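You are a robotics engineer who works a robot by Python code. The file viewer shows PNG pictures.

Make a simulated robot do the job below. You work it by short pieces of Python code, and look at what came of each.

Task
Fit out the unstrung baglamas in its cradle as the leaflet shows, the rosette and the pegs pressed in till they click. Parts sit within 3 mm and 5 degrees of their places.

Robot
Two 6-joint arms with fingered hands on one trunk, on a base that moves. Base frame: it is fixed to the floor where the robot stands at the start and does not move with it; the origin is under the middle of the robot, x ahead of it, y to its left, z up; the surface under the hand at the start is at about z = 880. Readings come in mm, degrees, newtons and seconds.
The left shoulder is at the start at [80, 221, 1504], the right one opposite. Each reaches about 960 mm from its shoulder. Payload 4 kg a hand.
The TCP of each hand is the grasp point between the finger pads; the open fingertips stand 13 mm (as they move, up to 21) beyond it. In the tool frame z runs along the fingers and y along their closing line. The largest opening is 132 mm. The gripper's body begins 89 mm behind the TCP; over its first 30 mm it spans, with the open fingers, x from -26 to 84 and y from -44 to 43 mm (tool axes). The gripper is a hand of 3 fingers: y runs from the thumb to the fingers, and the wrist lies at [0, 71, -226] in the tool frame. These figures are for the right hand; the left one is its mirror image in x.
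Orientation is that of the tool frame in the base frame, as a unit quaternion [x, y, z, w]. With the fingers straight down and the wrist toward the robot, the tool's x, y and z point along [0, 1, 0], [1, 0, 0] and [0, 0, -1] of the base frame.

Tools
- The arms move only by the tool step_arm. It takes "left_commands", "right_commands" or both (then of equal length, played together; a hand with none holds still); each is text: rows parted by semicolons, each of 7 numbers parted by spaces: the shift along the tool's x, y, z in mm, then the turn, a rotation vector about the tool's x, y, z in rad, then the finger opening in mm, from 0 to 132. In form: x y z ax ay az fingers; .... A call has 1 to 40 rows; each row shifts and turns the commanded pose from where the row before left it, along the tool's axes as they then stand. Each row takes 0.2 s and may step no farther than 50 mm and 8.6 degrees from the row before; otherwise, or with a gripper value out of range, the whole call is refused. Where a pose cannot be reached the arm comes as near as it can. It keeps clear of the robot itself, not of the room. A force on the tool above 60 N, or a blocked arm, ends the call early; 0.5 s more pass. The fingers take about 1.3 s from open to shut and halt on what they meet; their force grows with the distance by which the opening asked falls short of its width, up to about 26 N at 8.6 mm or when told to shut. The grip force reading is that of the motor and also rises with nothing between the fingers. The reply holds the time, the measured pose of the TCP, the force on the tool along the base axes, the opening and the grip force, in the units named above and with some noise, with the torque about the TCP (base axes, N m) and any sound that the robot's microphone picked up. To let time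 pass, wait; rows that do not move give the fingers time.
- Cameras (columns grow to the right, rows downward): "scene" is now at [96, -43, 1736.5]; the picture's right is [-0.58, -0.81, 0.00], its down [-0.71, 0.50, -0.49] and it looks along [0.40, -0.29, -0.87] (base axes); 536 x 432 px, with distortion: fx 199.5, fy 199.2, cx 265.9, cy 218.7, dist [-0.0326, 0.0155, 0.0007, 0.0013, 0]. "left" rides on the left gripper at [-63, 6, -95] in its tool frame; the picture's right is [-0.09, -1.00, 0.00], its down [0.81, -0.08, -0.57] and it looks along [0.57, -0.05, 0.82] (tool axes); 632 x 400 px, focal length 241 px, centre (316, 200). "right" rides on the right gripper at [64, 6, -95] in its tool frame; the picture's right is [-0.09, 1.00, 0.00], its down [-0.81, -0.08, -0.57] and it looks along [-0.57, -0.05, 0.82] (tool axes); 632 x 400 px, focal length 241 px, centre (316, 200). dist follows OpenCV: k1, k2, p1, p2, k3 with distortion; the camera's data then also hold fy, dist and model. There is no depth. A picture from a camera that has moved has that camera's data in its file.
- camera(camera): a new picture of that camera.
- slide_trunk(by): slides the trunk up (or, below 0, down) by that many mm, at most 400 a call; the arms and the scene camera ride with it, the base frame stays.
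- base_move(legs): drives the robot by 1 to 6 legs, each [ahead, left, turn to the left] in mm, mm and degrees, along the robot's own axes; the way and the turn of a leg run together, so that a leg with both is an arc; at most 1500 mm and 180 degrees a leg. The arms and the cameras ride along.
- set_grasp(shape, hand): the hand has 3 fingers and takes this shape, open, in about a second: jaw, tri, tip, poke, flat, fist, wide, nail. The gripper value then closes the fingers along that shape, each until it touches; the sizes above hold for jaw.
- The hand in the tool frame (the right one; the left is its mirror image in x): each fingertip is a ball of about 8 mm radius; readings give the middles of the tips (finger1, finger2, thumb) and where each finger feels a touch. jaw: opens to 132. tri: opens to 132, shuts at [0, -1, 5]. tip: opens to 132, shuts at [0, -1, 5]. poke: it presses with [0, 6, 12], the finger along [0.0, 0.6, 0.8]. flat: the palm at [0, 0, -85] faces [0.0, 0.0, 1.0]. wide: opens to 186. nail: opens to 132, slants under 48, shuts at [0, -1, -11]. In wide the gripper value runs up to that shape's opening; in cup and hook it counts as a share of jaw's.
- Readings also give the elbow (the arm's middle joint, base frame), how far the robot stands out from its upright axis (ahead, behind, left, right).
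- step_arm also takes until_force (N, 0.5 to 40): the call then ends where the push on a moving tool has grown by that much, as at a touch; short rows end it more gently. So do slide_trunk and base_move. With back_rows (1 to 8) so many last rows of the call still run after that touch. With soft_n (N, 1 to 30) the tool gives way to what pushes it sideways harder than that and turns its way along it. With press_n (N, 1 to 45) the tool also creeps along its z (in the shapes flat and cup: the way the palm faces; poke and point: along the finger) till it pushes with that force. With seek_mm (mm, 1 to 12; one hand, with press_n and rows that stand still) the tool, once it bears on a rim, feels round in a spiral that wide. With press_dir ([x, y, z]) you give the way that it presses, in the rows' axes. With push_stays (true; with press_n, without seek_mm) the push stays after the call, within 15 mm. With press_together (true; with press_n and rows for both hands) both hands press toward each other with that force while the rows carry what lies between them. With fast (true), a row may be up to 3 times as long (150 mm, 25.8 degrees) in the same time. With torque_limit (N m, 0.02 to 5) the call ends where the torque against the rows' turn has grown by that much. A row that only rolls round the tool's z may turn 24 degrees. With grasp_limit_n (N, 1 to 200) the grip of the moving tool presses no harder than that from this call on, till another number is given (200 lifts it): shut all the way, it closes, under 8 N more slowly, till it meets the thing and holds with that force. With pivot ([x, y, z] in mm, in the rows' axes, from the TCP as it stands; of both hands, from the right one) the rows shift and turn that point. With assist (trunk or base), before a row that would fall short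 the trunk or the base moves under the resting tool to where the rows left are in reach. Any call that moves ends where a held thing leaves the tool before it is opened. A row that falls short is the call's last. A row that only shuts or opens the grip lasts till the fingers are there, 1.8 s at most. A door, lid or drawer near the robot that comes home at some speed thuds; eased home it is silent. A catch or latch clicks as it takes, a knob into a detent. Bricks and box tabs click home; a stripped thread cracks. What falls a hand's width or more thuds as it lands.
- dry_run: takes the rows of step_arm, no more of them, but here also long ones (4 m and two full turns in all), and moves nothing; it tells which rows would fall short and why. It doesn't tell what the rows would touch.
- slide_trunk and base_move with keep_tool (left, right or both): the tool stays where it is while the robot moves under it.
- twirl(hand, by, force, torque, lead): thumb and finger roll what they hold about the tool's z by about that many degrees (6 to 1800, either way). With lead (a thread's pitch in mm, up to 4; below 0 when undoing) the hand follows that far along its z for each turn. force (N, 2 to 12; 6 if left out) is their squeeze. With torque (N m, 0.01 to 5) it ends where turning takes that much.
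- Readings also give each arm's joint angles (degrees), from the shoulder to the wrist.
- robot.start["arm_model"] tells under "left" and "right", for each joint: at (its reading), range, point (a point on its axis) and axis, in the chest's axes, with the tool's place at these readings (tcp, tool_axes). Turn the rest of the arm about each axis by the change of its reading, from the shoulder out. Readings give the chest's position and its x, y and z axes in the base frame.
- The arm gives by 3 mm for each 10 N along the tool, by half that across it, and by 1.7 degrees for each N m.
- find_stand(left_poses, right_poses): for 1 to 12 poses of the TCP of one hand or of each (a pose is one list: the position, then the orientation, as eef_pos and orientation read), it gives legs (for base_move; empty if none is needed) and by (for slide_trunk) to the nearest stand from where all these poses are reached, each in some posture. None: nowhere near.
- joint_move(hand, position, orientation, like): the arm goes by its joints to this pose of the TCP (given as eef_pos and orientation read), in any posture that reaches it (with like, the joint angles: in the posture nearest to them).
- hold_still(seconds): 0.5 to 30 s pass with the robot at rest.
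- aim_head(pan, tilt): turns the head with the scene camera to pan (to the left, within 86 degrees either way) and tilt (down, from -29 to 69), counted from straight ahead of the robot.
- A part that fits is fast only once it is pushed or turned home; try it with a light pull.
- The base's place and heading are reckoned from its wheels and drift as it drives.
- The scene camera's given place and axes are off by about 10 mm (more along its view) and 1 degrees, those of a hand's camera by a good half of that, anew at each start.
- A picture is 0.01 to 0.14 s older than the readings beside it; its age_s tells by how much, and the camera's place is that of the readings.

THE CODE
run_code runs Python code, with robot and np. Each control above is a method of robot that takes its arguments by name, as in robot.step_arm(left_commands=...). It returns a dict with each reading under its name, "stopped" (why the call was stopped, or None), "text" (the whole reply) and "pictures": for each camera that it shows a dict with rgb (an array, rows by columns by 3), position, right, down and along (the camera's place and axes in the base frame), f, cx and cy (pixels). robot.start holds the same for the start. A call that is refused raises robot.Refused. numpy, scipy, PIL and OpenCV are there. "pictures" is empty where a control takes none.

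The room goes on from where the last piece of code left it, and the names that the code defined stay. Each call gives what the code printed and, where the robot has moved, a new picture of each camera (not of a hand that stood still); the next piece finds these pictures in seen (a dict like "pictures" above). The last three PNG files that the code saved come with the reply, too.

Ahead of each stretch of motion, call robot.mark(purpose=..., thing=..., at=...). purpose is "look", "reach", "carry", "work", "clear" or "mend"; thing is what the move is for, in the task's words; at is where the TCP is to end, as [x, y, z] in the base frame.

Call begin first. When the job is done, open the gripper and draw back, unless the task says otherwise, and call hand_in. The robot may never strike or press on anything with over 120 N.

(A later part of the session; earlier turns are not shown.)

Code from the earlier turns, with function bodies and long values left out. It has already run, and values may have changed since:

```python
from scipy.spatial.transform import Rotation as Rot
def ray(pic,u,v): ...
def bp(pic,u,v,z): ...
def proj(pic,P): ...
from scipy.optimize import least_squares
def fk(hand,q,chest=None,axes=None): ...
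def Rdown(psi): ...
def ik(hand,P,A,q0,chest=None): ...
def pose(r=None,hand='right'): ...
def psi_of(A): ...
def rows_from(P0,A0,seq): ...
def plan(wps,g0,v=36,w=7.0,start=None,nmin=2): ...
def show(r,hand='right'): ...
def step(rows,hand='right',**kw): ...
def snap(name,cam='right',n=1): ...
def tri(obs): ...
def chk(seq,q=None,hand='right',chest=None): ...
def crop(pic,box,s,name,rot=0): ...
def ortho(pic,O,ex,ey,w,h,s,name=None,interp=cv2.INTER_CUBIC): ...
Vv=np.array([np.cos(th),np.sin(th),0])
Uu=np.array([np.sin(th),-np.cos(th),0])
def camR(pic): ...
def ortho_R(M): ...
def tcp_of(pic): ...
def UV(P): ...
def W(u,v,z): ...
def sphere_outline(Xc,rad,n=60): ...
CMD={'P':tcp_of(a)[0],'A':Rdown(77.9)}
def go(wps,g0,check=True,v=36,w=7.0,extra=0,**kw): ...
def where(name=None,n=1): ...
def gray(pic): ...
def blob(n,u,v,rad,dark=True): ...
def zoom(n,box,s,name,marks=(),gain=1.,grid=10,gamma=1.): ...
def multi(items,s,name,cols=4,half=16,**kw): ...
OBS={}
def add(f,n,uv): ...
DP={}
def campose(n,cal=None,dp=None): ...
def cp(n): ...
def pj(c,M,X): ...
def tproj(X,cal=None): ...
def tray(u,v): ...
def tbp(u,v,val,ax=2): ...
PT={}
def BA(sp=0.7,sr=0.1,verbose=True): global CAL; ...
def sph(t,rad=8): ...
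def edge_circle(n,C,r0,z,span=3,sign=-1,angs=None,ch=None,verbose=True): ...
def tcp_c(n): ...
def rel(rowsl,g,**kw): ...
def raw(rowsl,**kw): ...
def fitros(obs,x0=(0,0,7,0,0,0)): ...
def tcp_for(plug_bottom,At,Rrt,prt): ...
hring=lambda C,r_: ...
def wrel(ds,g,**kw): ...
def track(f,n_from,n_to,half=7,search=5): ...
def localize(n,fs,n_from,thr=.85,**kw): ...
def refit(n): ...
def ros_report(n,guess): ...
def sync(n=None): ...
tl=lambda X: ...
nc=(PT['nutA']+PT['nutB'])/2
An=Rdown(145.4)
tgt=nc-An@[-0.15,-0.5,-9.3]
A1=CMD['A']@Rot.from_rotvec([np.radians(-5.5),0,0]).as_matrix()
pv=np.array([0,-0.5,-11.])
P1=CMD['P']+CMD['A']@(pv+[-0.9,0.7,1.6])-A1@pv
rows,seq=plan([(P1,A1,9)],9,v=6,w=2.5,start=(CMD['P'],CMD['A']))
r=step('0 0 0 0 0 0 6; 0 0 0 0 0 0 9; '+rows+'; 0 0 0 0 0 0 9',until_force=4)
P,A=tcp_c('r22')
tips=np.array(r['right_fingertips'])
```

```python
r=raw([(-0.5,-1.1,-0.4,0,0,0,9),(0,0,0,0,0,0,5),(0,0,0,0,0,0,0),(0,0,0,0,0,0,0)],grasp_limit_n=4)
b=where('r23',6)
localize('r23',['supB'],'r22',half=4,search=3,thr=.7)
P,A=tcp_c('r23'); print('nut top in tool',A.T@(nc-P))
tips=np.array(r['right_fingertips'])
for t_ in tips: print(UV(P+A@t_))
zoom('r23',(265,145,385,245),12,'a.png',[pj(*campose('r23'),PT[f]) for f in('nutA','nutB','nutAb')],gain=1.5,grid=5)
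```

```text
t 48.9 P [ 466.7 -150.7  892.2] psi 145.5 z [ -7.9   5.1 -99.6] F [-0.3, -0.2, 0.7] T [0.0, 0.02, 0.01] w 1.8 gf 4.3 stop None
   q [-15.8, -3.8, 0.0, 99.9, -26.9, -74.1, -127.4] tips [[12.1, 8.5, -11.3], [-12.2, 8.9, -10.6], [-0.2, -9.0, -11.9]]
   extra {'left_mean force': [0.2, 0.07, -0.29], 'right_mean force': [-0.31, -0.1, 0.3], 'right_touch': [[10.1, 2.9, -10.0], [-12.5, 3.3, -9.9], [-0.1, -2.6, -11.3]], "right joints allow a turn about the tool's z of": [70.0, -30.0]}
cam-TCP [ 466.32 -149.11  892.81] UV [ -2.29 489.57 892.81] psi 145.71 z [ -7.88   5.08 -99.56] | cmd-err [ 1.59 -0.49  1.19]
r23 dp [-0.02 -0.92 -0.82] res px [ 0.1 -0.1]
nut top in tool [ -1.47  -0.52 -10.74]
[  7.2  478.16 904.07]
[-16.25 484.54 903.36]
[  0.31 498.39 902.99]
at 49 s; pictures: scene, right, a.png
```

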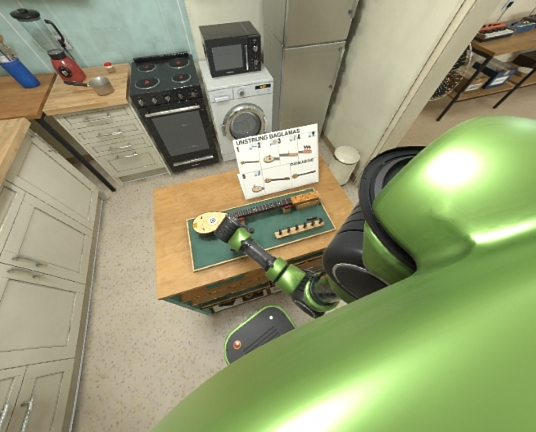

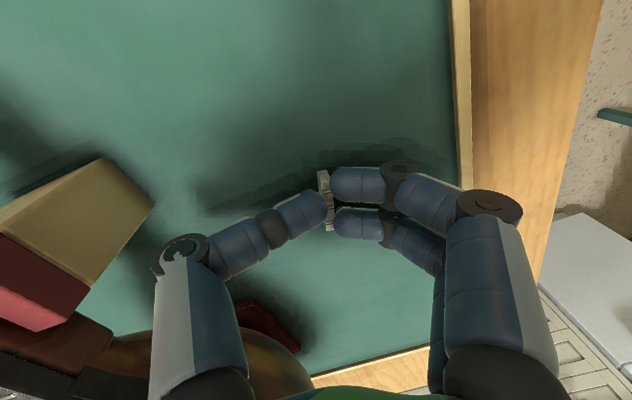

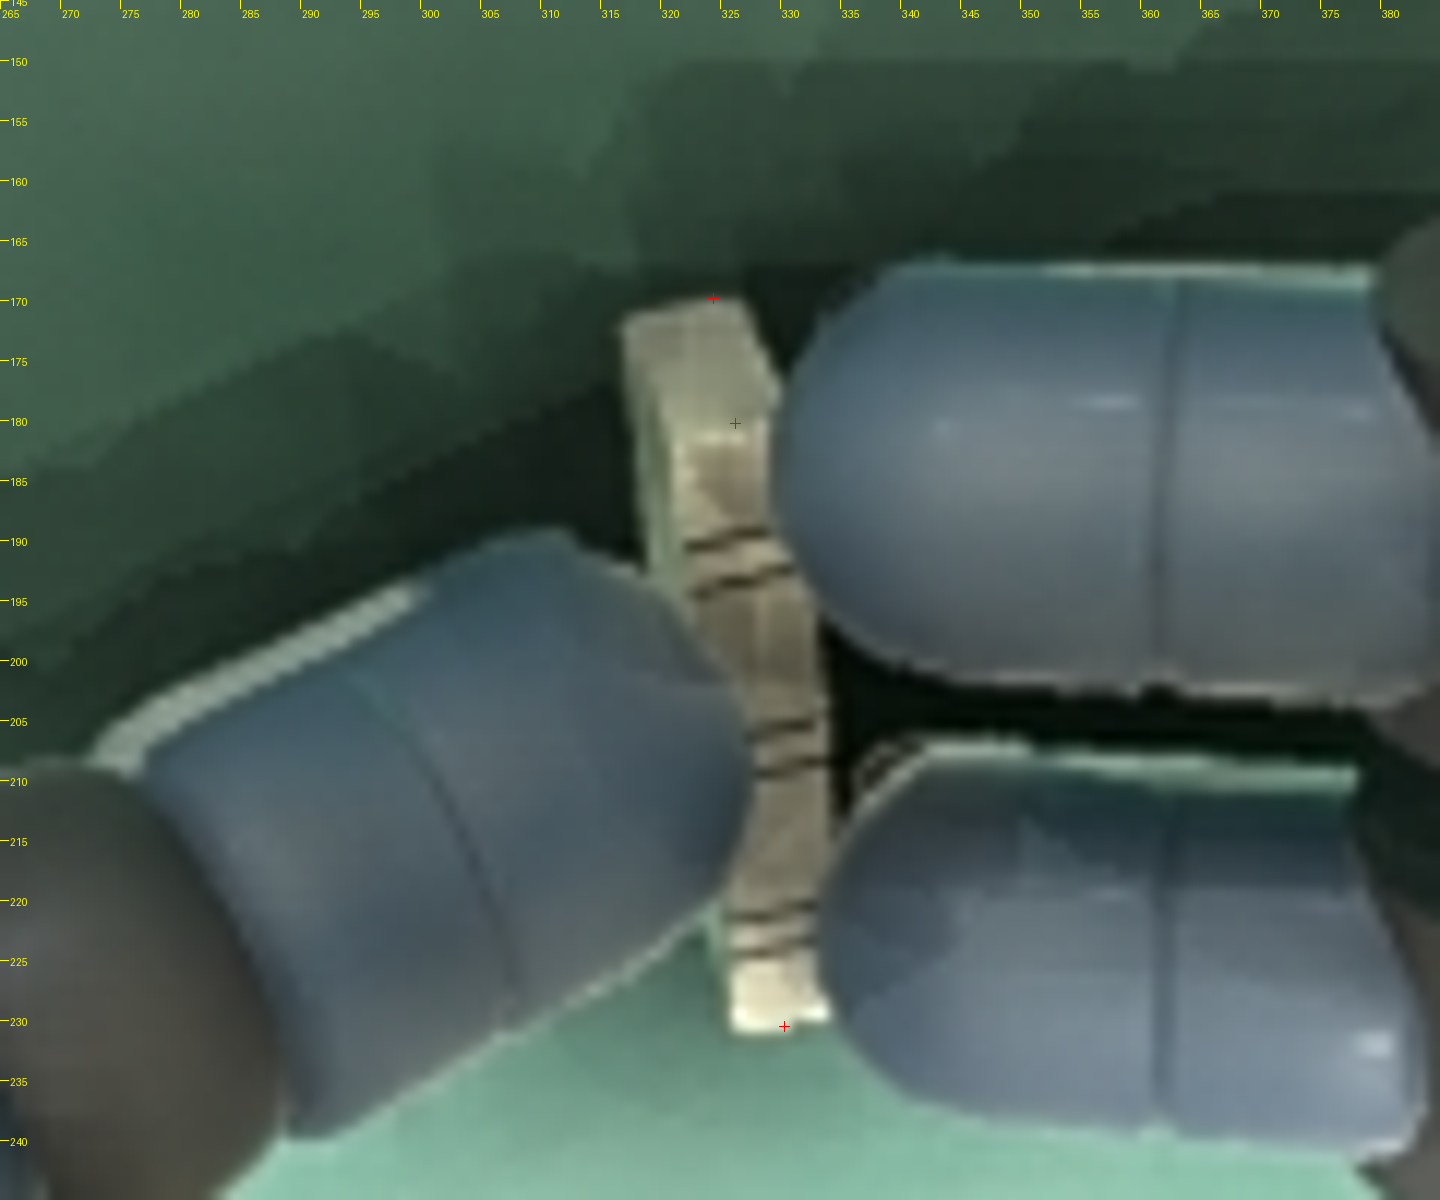

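```python
TL=Rdown(145.4).T@CMD['A']
P=CMD['P'].copy()
slot=W(295.3,597.0,962)
A2=Rdown(72)@TL
tgt=slot+[0,0,42]-A2@[-1.3,-1,-1]
robot.mark(purpose='carry',thing='nut',at=list(slot))
r=go([(P+[0,0,12],CMD['A'],0),(W(15,497,965),Rdown(138)@TL,0),(W(150,545,1012),Rdown(105)@TL,0),(tgt,A2,0)],0,v=30,extra=1)
b=where('r24',8)
zoom('r24',(240,90,400,250),8,'a.png',gain=1.2,grid=10)
```

```text
min [ -15.78   -3.38    0.     97.41  -35.16 -102.94 -128.39] max [  25.73   13.57    0.    113.64  -26.76  -75.65 -108.32] end [  25.73   13.57    0.     97.41  -35.16 -102.94 -108.32]
t 52.4 P [ 476.7 -464.6 1005.4] psi 72.1 z [  2.5   9.3 -99.5] F [0.5, -0.3, 0.5] T [-0.01, 0.0, -0.02] w 1.8 gf 4.0 stop None
   q [25.9, 13.4, 0.0, 98.3, -35.0, -103.5, -109.0] tips [[12.1, 8.5, -11.3], [-12.2, 8.9, -10.6], [-0.2, -9.0, -11.9]]
   extra {'right_touch': [[11.8, 3.5, -9.2], [-12.0, 3.1, -9.3], [0.0, -2.0, -9.7]], "right joints allow a turn about the tool's z of": [20.0, -60.0]}
cam-TCP [ 478.56 -463.83 1005.53] UV [ 293.25  598.47 1005.53] psi 72.04 z [  2.79   9.37 -99.52] | cmd-err [2.93 0.06 2.43]
at 52 s; pictures: scene, right, a.png
```

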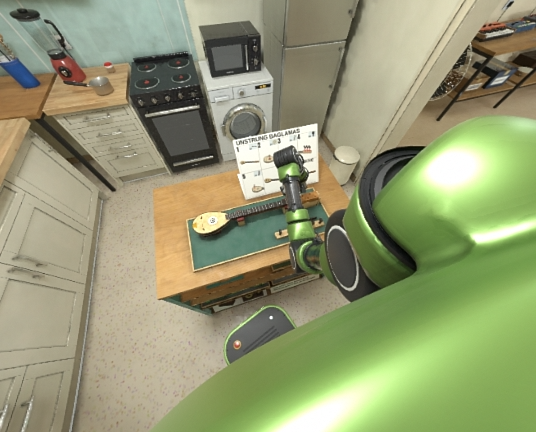

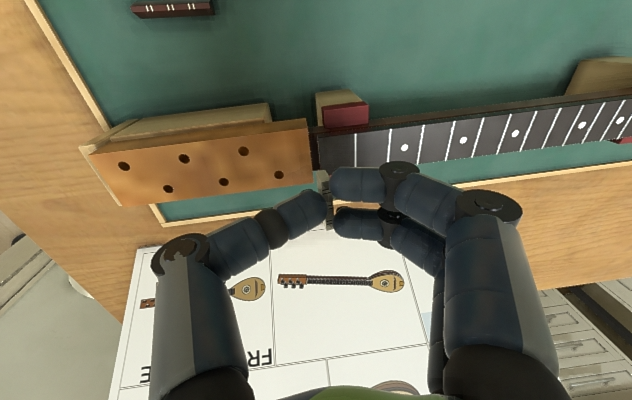

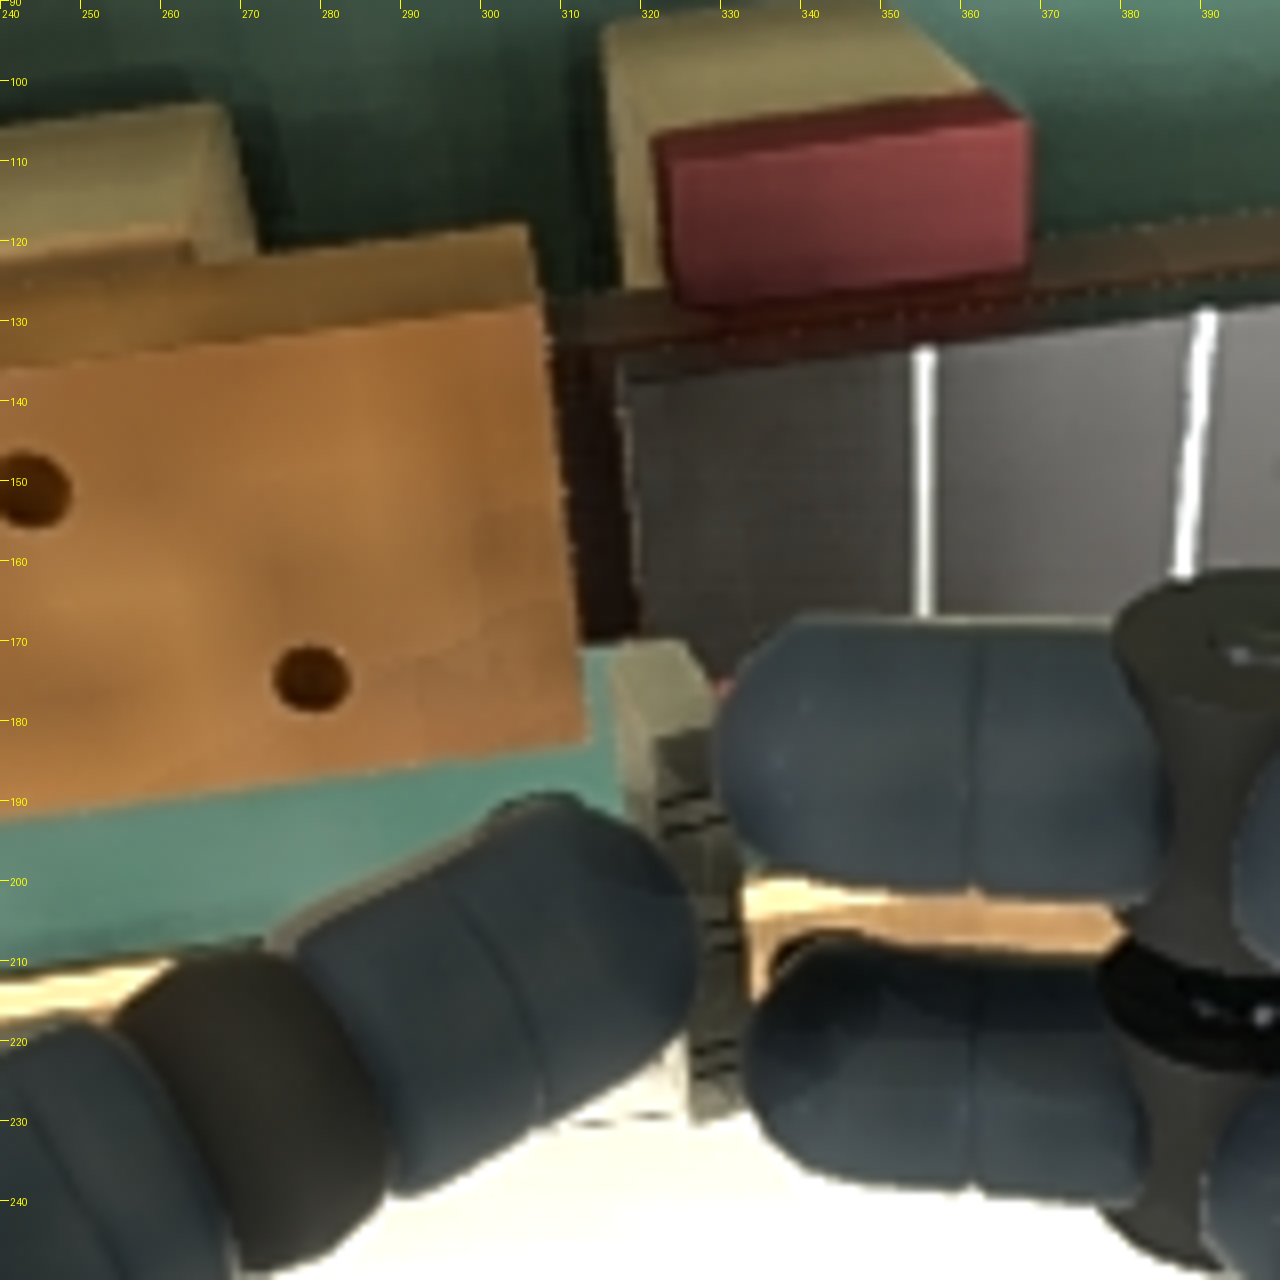

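```python
for f,(u,v) in {'h1':(279,174.7),'h2':(243.8,151.2),'h3':(223.7,182),'h4':(184,158.7),'h5':(168,189),'h6':(123.7,166.3)}.items(): add(f,'r24',blob('r24',u,v,8))
for f,(u,v) in {'dotA':(404.5,147),'dotB':(463,140),'dotC':(514.5,133),'dotD':(581.5,125)}.items(): add(f,'r24',blob('r24',u,v,6.5,False))
add('hdNL','r24',(308.2,127.9)); add('hdNL','r1',(345.2,188.7)); add('hdFL','r24',(313.6,182.7)); add('hdFL','r1',(343.0,219.4))
for n in('r20','r21','r22','r23'):
    for f in OBS: OBS[f].pop(n,None)
BA(verbose=False)
for f in('h1','h2','h3','h4','h5','h6','dotA','dotB','dotC','dotD','hdNL','hdFL','hdNR','hdFR','hole'): print(f,UV(PT[f]),[round(float(np.linalg.norm(pj(*campose(n),PT[f])[0]-uv)),1) for n,uv in OBS[f].items()])
print('dp',UV(DP['r24'][:3]))
zoom('r24',(295,115,345,235),11,'a.png',gain=2.4,grid=5,gamma=.8)
zoom('r24',(270,265,410,300),11,'b.png',grid=10)
zoom('r24',(305,163,345,235),18,'c.png',gain=1.5,grid=5)
```

```text
cal [  6.25  -5.04 -10.22] [ 0.35 -0.03  0.38] sd [0.59 0.54 0.65] [0.13 0.15 0.11] cost 25.497338587268978
h1 [322.1 606.4 962.7] [0.1, 0.1]
h2 [341.16 586.64 962.16] [0.0, 0.0]
h3 [359.93 606.27 962.7 ] [0.0, 0.0]
h4 [378.82 586.36 962.61] [0.0, 0.0]
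h5 [397.37 605.85 963.09] [0.0, 0.0]
h6 [416.46 586.14 962.81] [0.1, 0.1]
dotA [236.48 597.29 964.88] [0.0, 0.0]
dotB [196.43 597.58 964.59] [0.1, 0.0, 0.1]
dotC [160.91 597.51 964.73] [0.0, 0.1, 0.2, 0.1]
dotD [114.57 597.9  964.62] [0.0, 0.0]
hdNL [298.5  577.28 961.17] [0.2, 0.3]
hdFL [299.07 615.23 964.07] [0.2, 0.4]
hdNR [433.03 576.6  962.27] [0.2, 0.2]
hdFR [433.24 616.35 962.97] [0.3, 0.2]
hole [-79.21 597.3  962.68] [0.3, 0.2, 0.3]
dp [-0.4  -0.53 -0.13]
at 52 s; pictures: a.png, b.png, c.png
```

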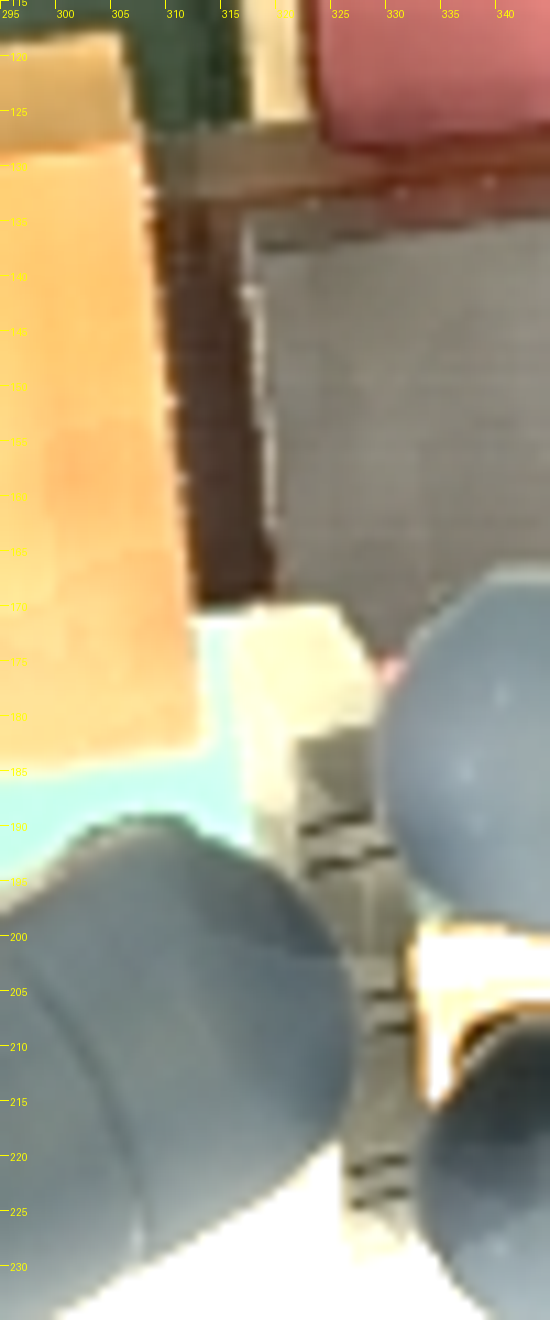

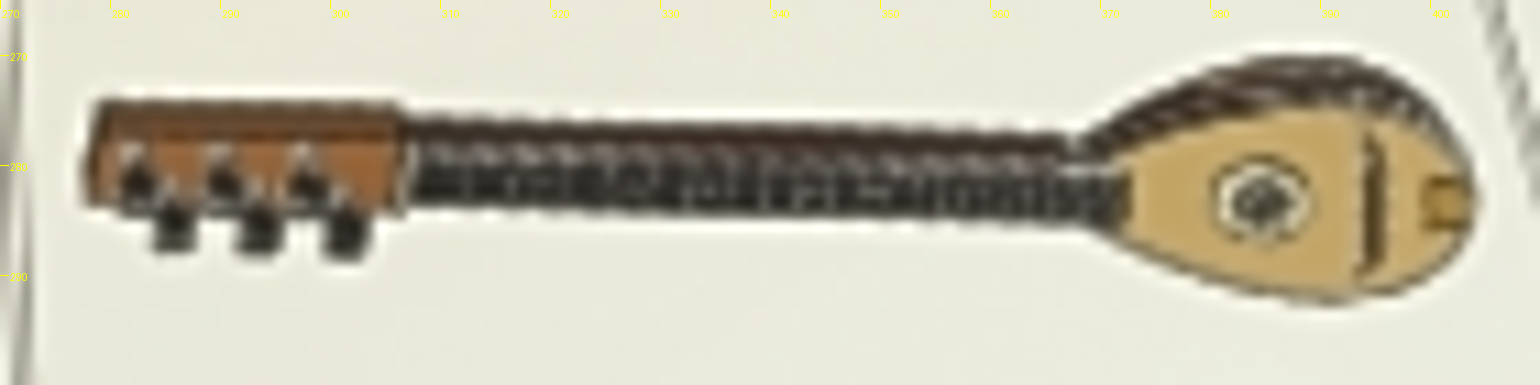

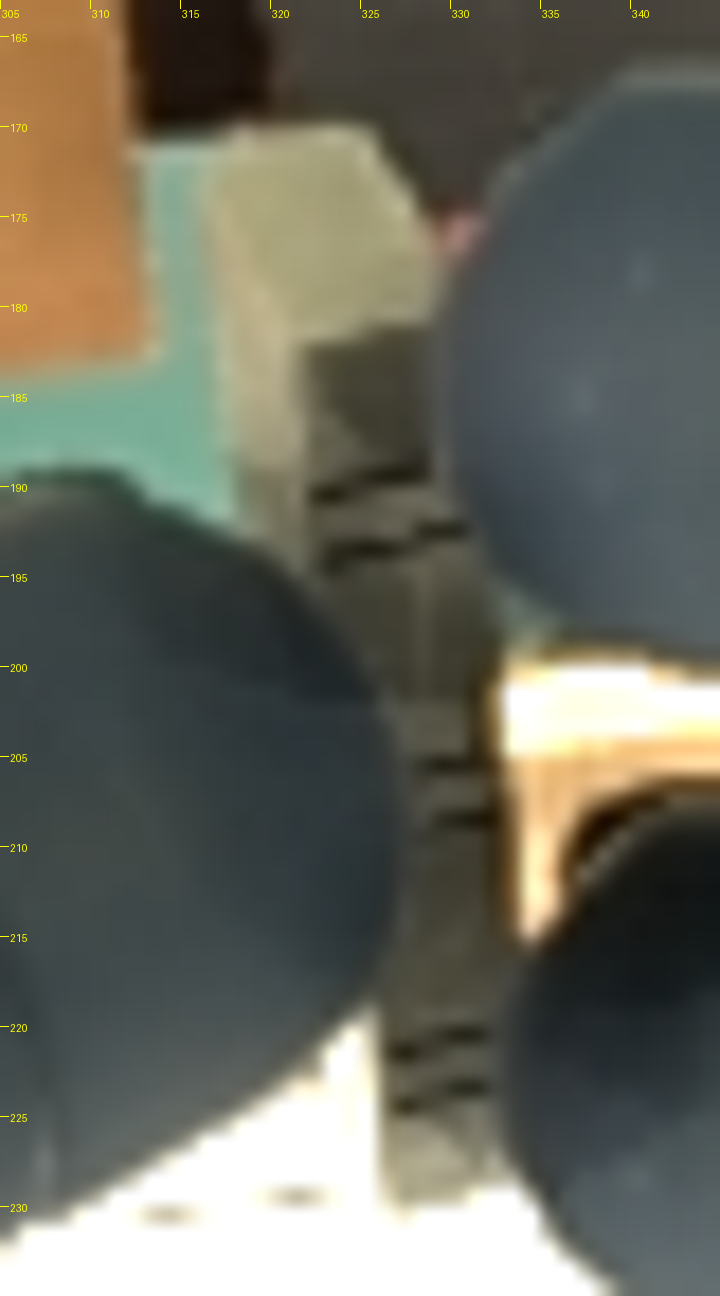

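```python
def boxfit(obs,dims,x0,prior=None):
    L,Wd,Ht=dims
    X=np.array([[sx*L/2,sy*Wd/2,sz*Ht] for (sx,sy,sz),uv in obs]); ob=np.array([uv for _,uv in obs])
    def res(x):
        o=(tproj(Rot.from_rotvec(x[3:]).apply(X)+x[:3])-ob).ravel()/.3
        return np.r_[o,(x-x0)/np.array(prior if prior is not None else [3,3,1,.3,.05,.1])]
    s=least_squares(res,np.array(x0,float)); print('top centre',s.x[:3],'rot',np.degrees(s.x[3:]),'res',np.round(s.fun[:-6]*.3,1)); return s.x
def boxlines(x,dims):
    L,Wd,Ht=dims; c=np.array([[1,1],[1,-1],[-1,-1],[-1,1],[1,1]])*[L/2,Wd/2]
    f=lambda X:tproj(Rot.from_rotvec(x[3:]).apply(X)+x[:3])
    return [f(np.c_[c,np.zeros(5)]),f(np.c_[c,np.full(5,Ht)])]
ND=(30.3,5.3,10)
xn=boxfit([((1,-1,0),(321.6,182.1)),((-1,-1,0),(326.3,230.3)),((1,-1,1),(315.9,171.3)),((1,1,1),(325.6,169.9))],ND,np.array([-1.3,0,-10.3,.2,0,0]))
zoom('r24',(305,163,345,235),14,'c.png',boxlines(xn,ND),gain=1.5,grid=5)
c24=cp('r24')
for uv in[(317.3,137.6),(318.5,150),(319.9,168)]: print('fb',UV(bp(c24,*uv,964.7)))
for uv in[(308.0,128),(310.3,150),(312.2,170),(313.5,182.7)]: print('hd',UV(bp(c24,*uv,962.6)))
for z in(955,956.5,958): print(z,UV(bp(c24,313,133.2,z)),UV(bp(c24,315,170.7,z)),UV(bp(cp('r1'),*pj(*campose('r1'),W(295.5,604.4,963))[0],z)))
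```

```text
top centre [-1.76 -0.29 -9.96] rot [16.07  1.5   0.04] res [-0.  -0.1 -0.1  0.  -0.3  0.5  0.4 -0.4]
fb [293.55 582.88 964.7 ]
fb [293.56 591.18 964.7 ]
fb [293.81 604.18 964.7 ]
hd [298.56 576.82 962.6 ]
hd [298.76 591.36 962.6 ]
hd [299.09 606.02 962.6 ]
hd [299.25 616.19 962.6 ]
955 [295.5  583.15 955.  ] [296.97 610.87 955.  ] [294.24 610.65 955.  ]
956.5 [295.56 582.62 956.5 ] [297.02 610.07 956.5 ] [294.48 609.48 956.5 ]
958 [295.63 582.1  958.  ] [297.07 609.28 958.  ] [294.71 608.31 958.  ]
at 52 s; pictures: c.png
```

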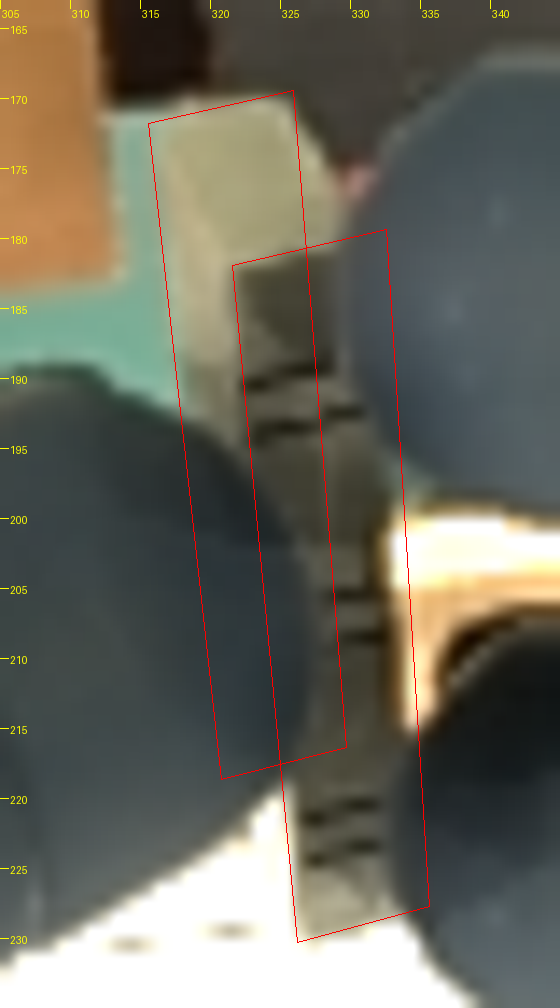

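```python
ND=(30.3,5.0,10)
xn=boxfit([((1,-1,0),(321.6,182.1)),((-1,-1,0),(326.3,230.3)),((1,-1,1),(315.9,171.3)),((1,1,1),(325.4,169.9))],ND,np.array([-1.3,0,-10.3,.2,0,0]))
Rn=Rot.from_rotvec(xn[3:]).as_matrix(); pb=xn[:3]+Rn@[0,0,10]
slot=W(296.25,596.7,962.6)
Aw=Rdown(71.4)@Rot.from_rotvec([np.radians(-1.5),0,0]).as_matrix()@Rot.from_rotvec([0,np.radians(5),0]).as_matrix()
print('far end lower by',(Aw@[15,0,0])[2]*2)
At=Aw@Rn.T
sync('r24')
tgt=slot+[0,0,6]-At@pb
r=go([(tgt,At,0)],0,v=12,w=4,extra=2)
b=where('r25',8)
localize('r25',['h1','h2','h3','h4','h6','dotA','dotB','dotC'],'r24',half=8)
P,A=tcp_c('r25'); print('nut bottom',UV(P+A@pb),'ends',UV(P+A@(pb+Rn@[15,0,0])),UV(P+A@(pb-Rn@[15,0,0])))
zoom('r25',(290,140,360,240),12,'a.png',boxlines(xn,ND),gain=1.8,grid=5)
```

```text
top centre [ -1.65  -0.42 -10.18] rot [15.51  1.65  0.01] res [-0.  -0.1 -0.1  0.  -0.1  0.4  0.2 -0.3]
far end lower by 2.613776299541454
min [  26.07   14.02    0.     89.47  -34.04 -103.4  -108.64] max [  30.97   15.74    0.     96.83  -23.74 -102.26 -108.48] end [  30.97   15.74    0.     89.47  -23.74 -102.26 -108.64]
t 54.1 P [ 476.2 -464.4  968. ] psi 70.5 z [  4.   29.  -95.6] F [0.0, -0.6, 0.8] T [0.0, 0.02, 0.01] w 1.8 gf 4.0 stop None
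   q [31.3, 15.2, 0.0, 90.0, -23.7, -101.7, -109.0] tips [[12.1, 8.5, -11.3], [-12.2, 8.9, -10.6], [-0.2, -9.0, -11.9]]
   extra {'left_mean force': [0.11, 0.02, -0.28], 'right_mean force': [-0.22, 0.1, -0.3], 'right_touch': [[11.1, 2.6, -8.9], [-11.8, 3.1, -9.1], [-0.1, -2.0, -10.1]], "right joints allow a turn about the tool's z of": [20.0, -60.0]}
cam-TCP [ 475.24 -463.44  966.39] UV [293.9  595.19 966.39] psi 70.41 z [  4.05  29.02 -95.61] | cmd-err [-0.44 -0.69 -2.67]
  miss h1 0.5
  miss h3 0.37
r25 dp [-0.5   1.45  0.4 ] res px [ 0.1 -0.3  0.3  0.1 -0.1  0.2 -0.2  0.1  0.1 -0.2 -0.1  0.2]
nut bottom [296.54 597.96 966.35] ends [296.45 583.02 967.62] [296.62 612.91 965.08]
at 54 s; pictures: scene, right, a.png
```

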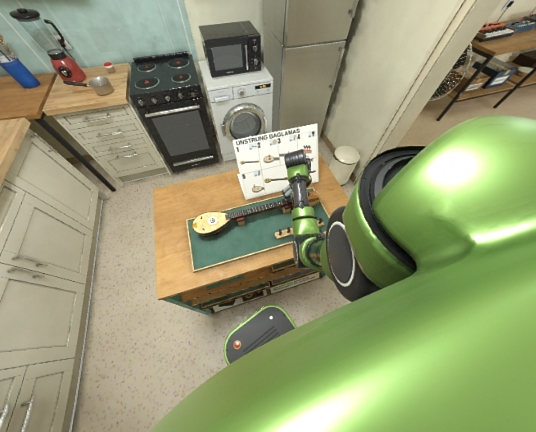

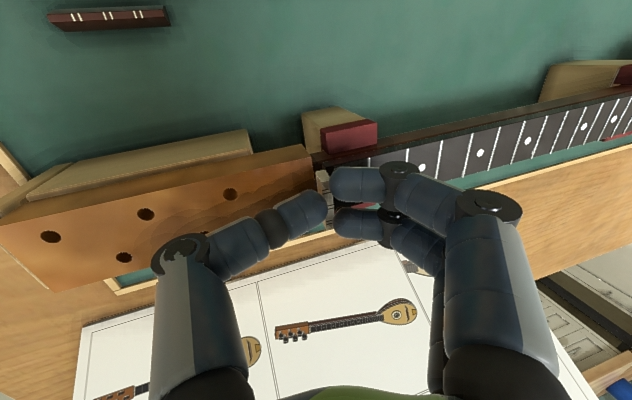

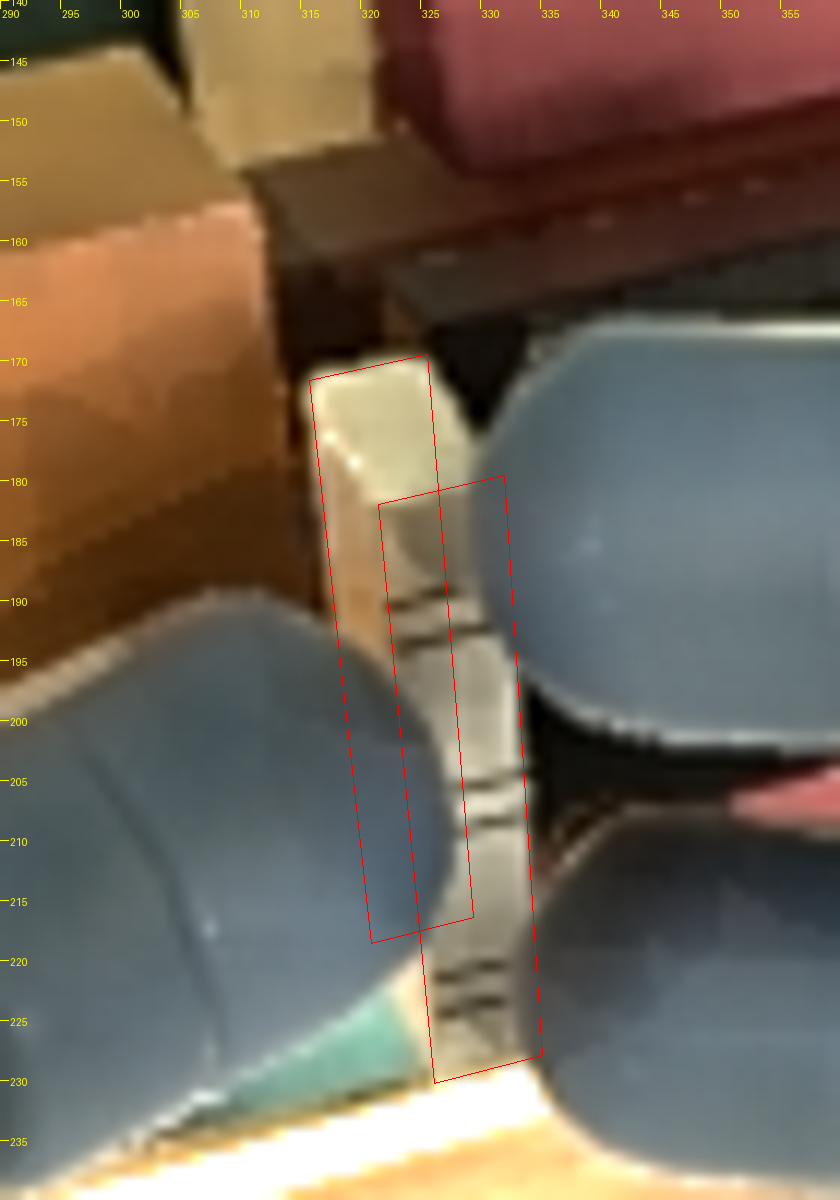

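```python
c=cp('r25')
for uv in[(310.9,157),(312.7,168),(314.2,180),(315.2,187)]: print('hd',UV(bp(c,*uv,962.6)))
print('fb',UV(bp(c,325.3,166.8,964.7)))
L=lambda *p_:pj(*campose('r25'),np.array([W(*q) for q in p_]))
zoom('r25',(300,148,345,198),22,'a.png',[L((298.56,577,962.6),(299.25,616,962.6)),L((293.5,583,964.7),(293.85,610,964.7))],gain=3.2,grid=5,gamma=.8)
```

```text
hd [299.25 576.89 962.6 ]
hd [299.14 582.84 962.6 ]
hd [299.27 589.64 962.6 ]
hd [299.28 593.81 962.6 ]
fb [293.13 582.81 964.7 ]
at 54 s; pictures: a.png
```

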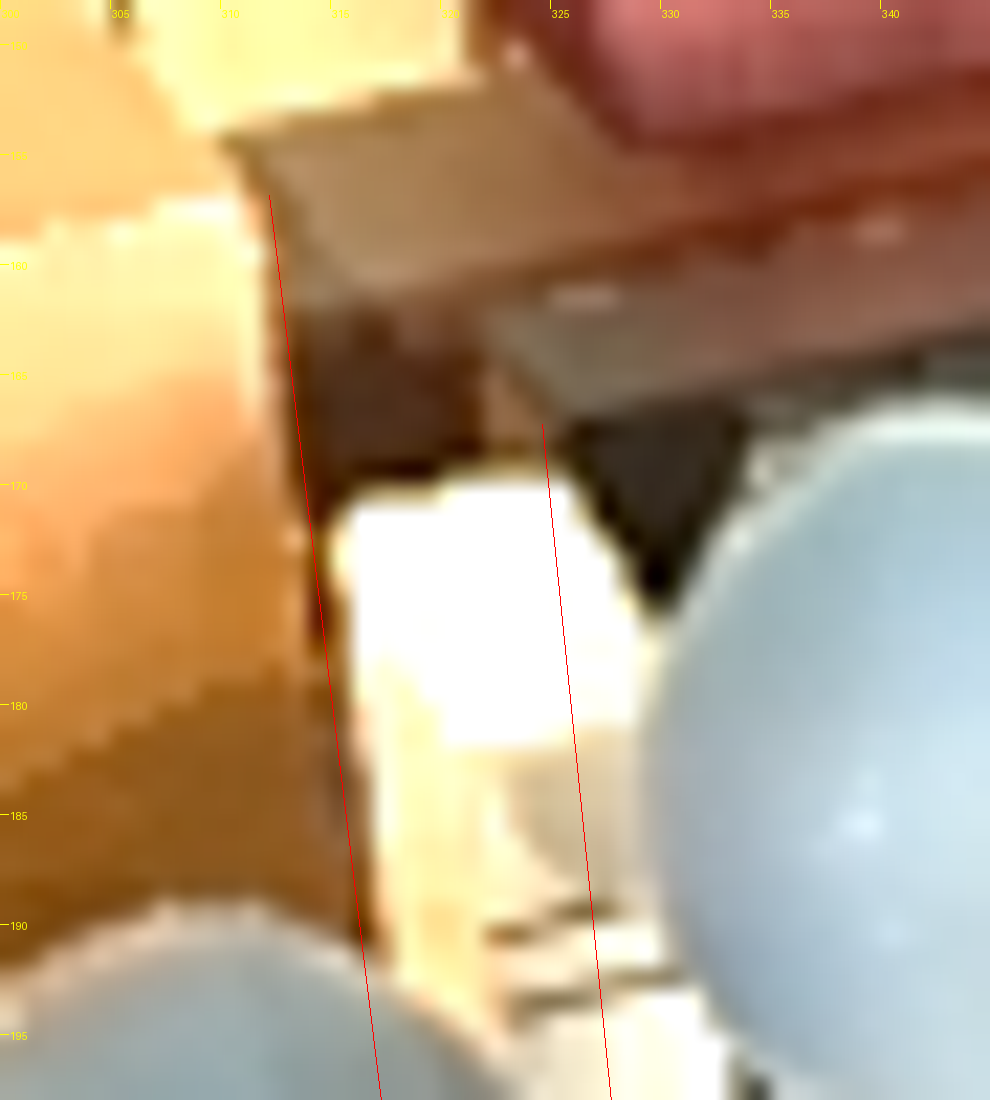

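```python
r=wrel([(-0.3,-0.7,-1),(0,-0.2,-1.2),(0,0,-1.2),(0,0,-1.2),(0,0,-1.0),(0,0,-1.0),(0,0,-1.0)],0,until_force=2.2)
b=where('r26',8)
localize('r26',['h2','h4','h6','dotA','dotB','dotC'],'r25',half=8)
P,A=tcp_c('r26'); print('nut bottom',UV(P+A@pb),'ends',UV(P+A@(pb+Rn@[15,0,0])),UV(P+A@(pb-Rn@[15,0,0])))
L=lambda *p_:pj(*campose('r26'),np.array([W(*q) for q in p_]))
zoom('r26',(290,140,360,240),12,'a.png',boxlines(xn,ND),gain=2,grid=5)
```

```text
t 56.0 P [ 475.6 -463.7  964.2] psi 70.4 z [  4.2  28.8 -95.7] F [-1.5, 0.2, 1.5] T [-0.02, -0.01, -0.02] w 0.1 gf 4.3 stop stopped in row 7 (right hand): the force on the tool changed by as much as was asked; the commanded pose now lies on the row's line, as far along as the tool got
   q [31.2, 15.1, 0.0, 89.5, -23.7, -101.2, -108.7] tips [[12.6, 7.2, -11.0], [-12.0, 7.8, -11.3], [0.1, -7.4, -13.8]]
   extra {'right_touch': [[8.8, 1.7, -4.0], [-12.7, 1.5, -4.5], [-1.2, -3.5, -6.3]], "right joints allow a turn about the tool's z of": [20.0, -60.0], 'stopped in row 7 (right hand)': "the force on the tool changed by as much as was asked; the commanded pose now lies on the row's line, as far along as the tool got"}
cam-TCP [ 475.61 -463.92  962.89] UV [294.24 595.69 962.89] psi 70.44 z [  4.21  29.03 -95.6 ] | cmd-err [ 0.69 -1.73  0.  ]
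r26 dp [-1.33  0.81  0.26] res px [ 0.2 -0.5  0.1  0.  -0.1  0.3 -0.1  0.1  0.  -0.2  0.   0.2]
nut bottom [296.05 597.81 962.71] ends [295.96 582.86 963.96] [296.14 612.76 961.46]
at 56 s; pictures: scene, right, a.png
```

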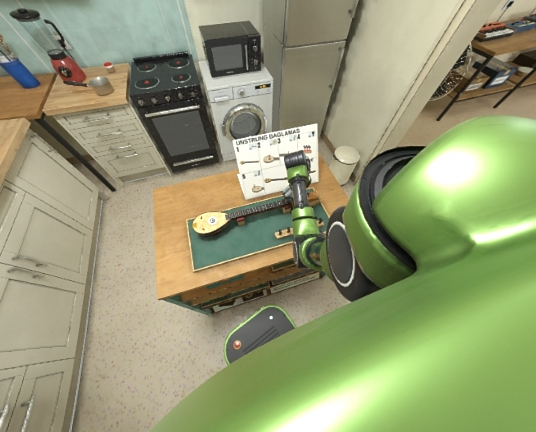

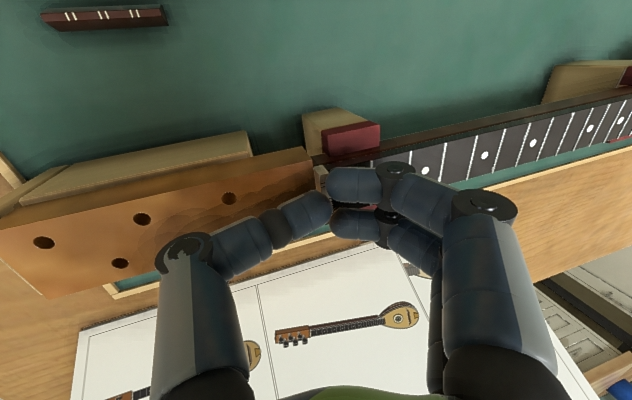

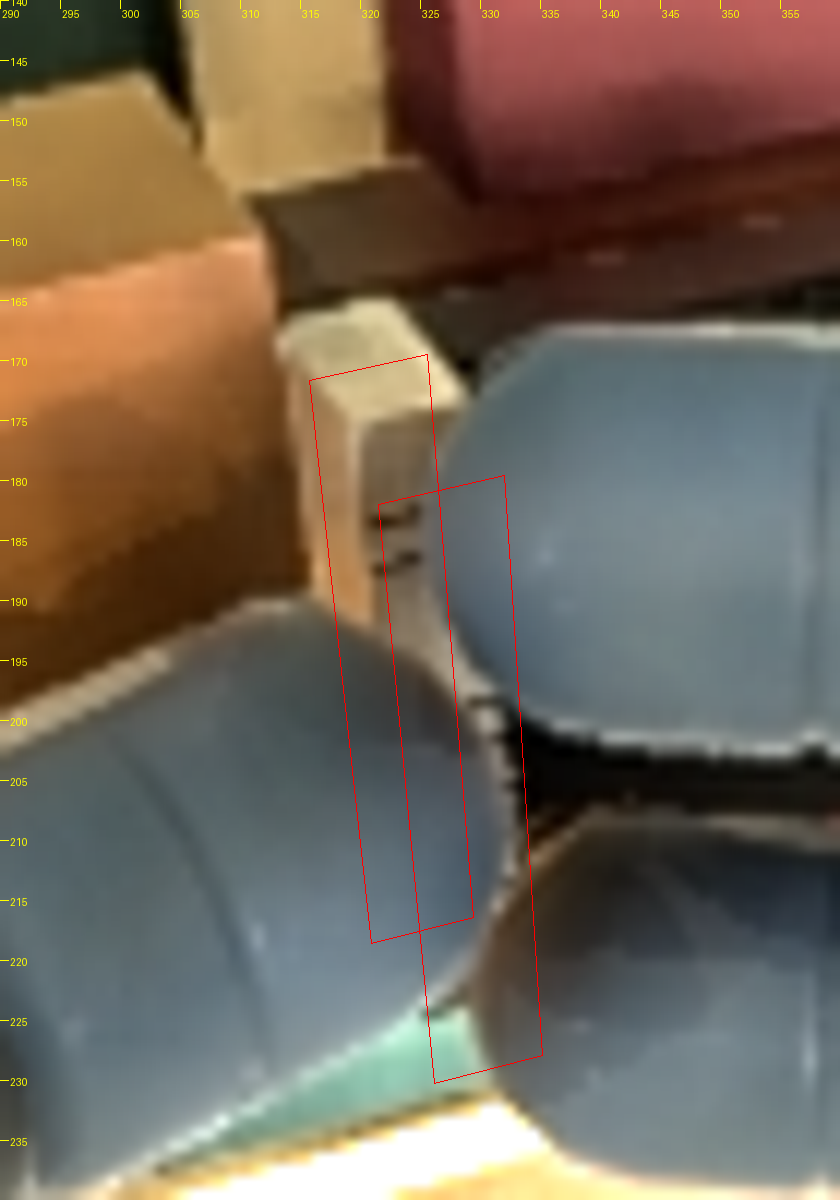

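```python
robot.mark(purpose='clear',thing='nut',at=list(CMD['P']+[0,0,25]))
r=raw([(0,0,0,0,0,0,7),tuple(CMD['A'].T@[0,0,1.5])+(0,0,0,12)])
r=go([(CMD['P']+[0,0,8],CMD['A'],16),(W(296,597,988),Rdown(71.5),22)],12,v=10,w=5,extra=1)
b=where('r27',8)
localize('r27',['h1','h2','h4','h6','dotA','dotB','dotC'],'r24',half=8)
zoom('r27',(285,125,365,205),14,'a.png',gain=1.3,grid=5)
ortho(cp('r27'),W(276,622,966.5),Uu,-Vv,40,54,18,'b.png')
```

```text
t 57.5 P [ 475.8 -465.4  965.2] psi 70.5 z [  4.3  29.2 -95.6] F [-0.1, -0.7, 0.4] T [0.01, 0.02, -0.02] w 11.9 gf 0.0 stop None
   q [31.3, 15.1, 0.0, 89.8, -23.7, -101.4, -108.8] tips [[11.9, 14.0, -11.1], [-12.4, 14.5, -11.1], [-0.2, -14.5, -12.1]]
   extra {"right joints allow a turn about the tool's z of": [20.0, -60.0]}
min [  23.13   12.62    0.     89.56  -40.69 -102.8  -108.7 ] max [  30.94   15.56    0.     95.23  -23.73 -100.69 -105.09] end [  23.13   12.62    0.     95.23  -40.69 -100.69 -105.09]
t 59.2 P [ 477.9 -466.9  989.5] psi 71.4 z [   0.1   -0.4 -100. ] F [0.6, -0.1, 0.2] T [0.01, 0.01, -0.01] w 21.2 gf 0.0 stop None
   q [23.3, 12.1, 0.0, 96.1, -40.7, -100.5, -105.2] tips [[11.8, 17.8, -10.9], [-11.0, 18.7, -9.6], [-0.3, -19.3, -12.2]]
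   extra {"right joints allow a turn about the tool's z of": [20.0, -70.0]}
cam-TCP [ 476.78 -465.45  987.35] UV [295.34 597.28 987.35] psi 71.43 z [   0.28   -0.36 -100.  ] | cmd-err [ 0.47  0.55 -0.65]
  miss dotA 0.76
r27 dp [0.05 0.81 0.49] res px [ 0.2  0.1  0.  -0.1 -0.1  0.1 -0.1  0.1 -0.1 -0.   0.  -0.1]
at 59 s; pictures: scene, right, a.png, b.png
```

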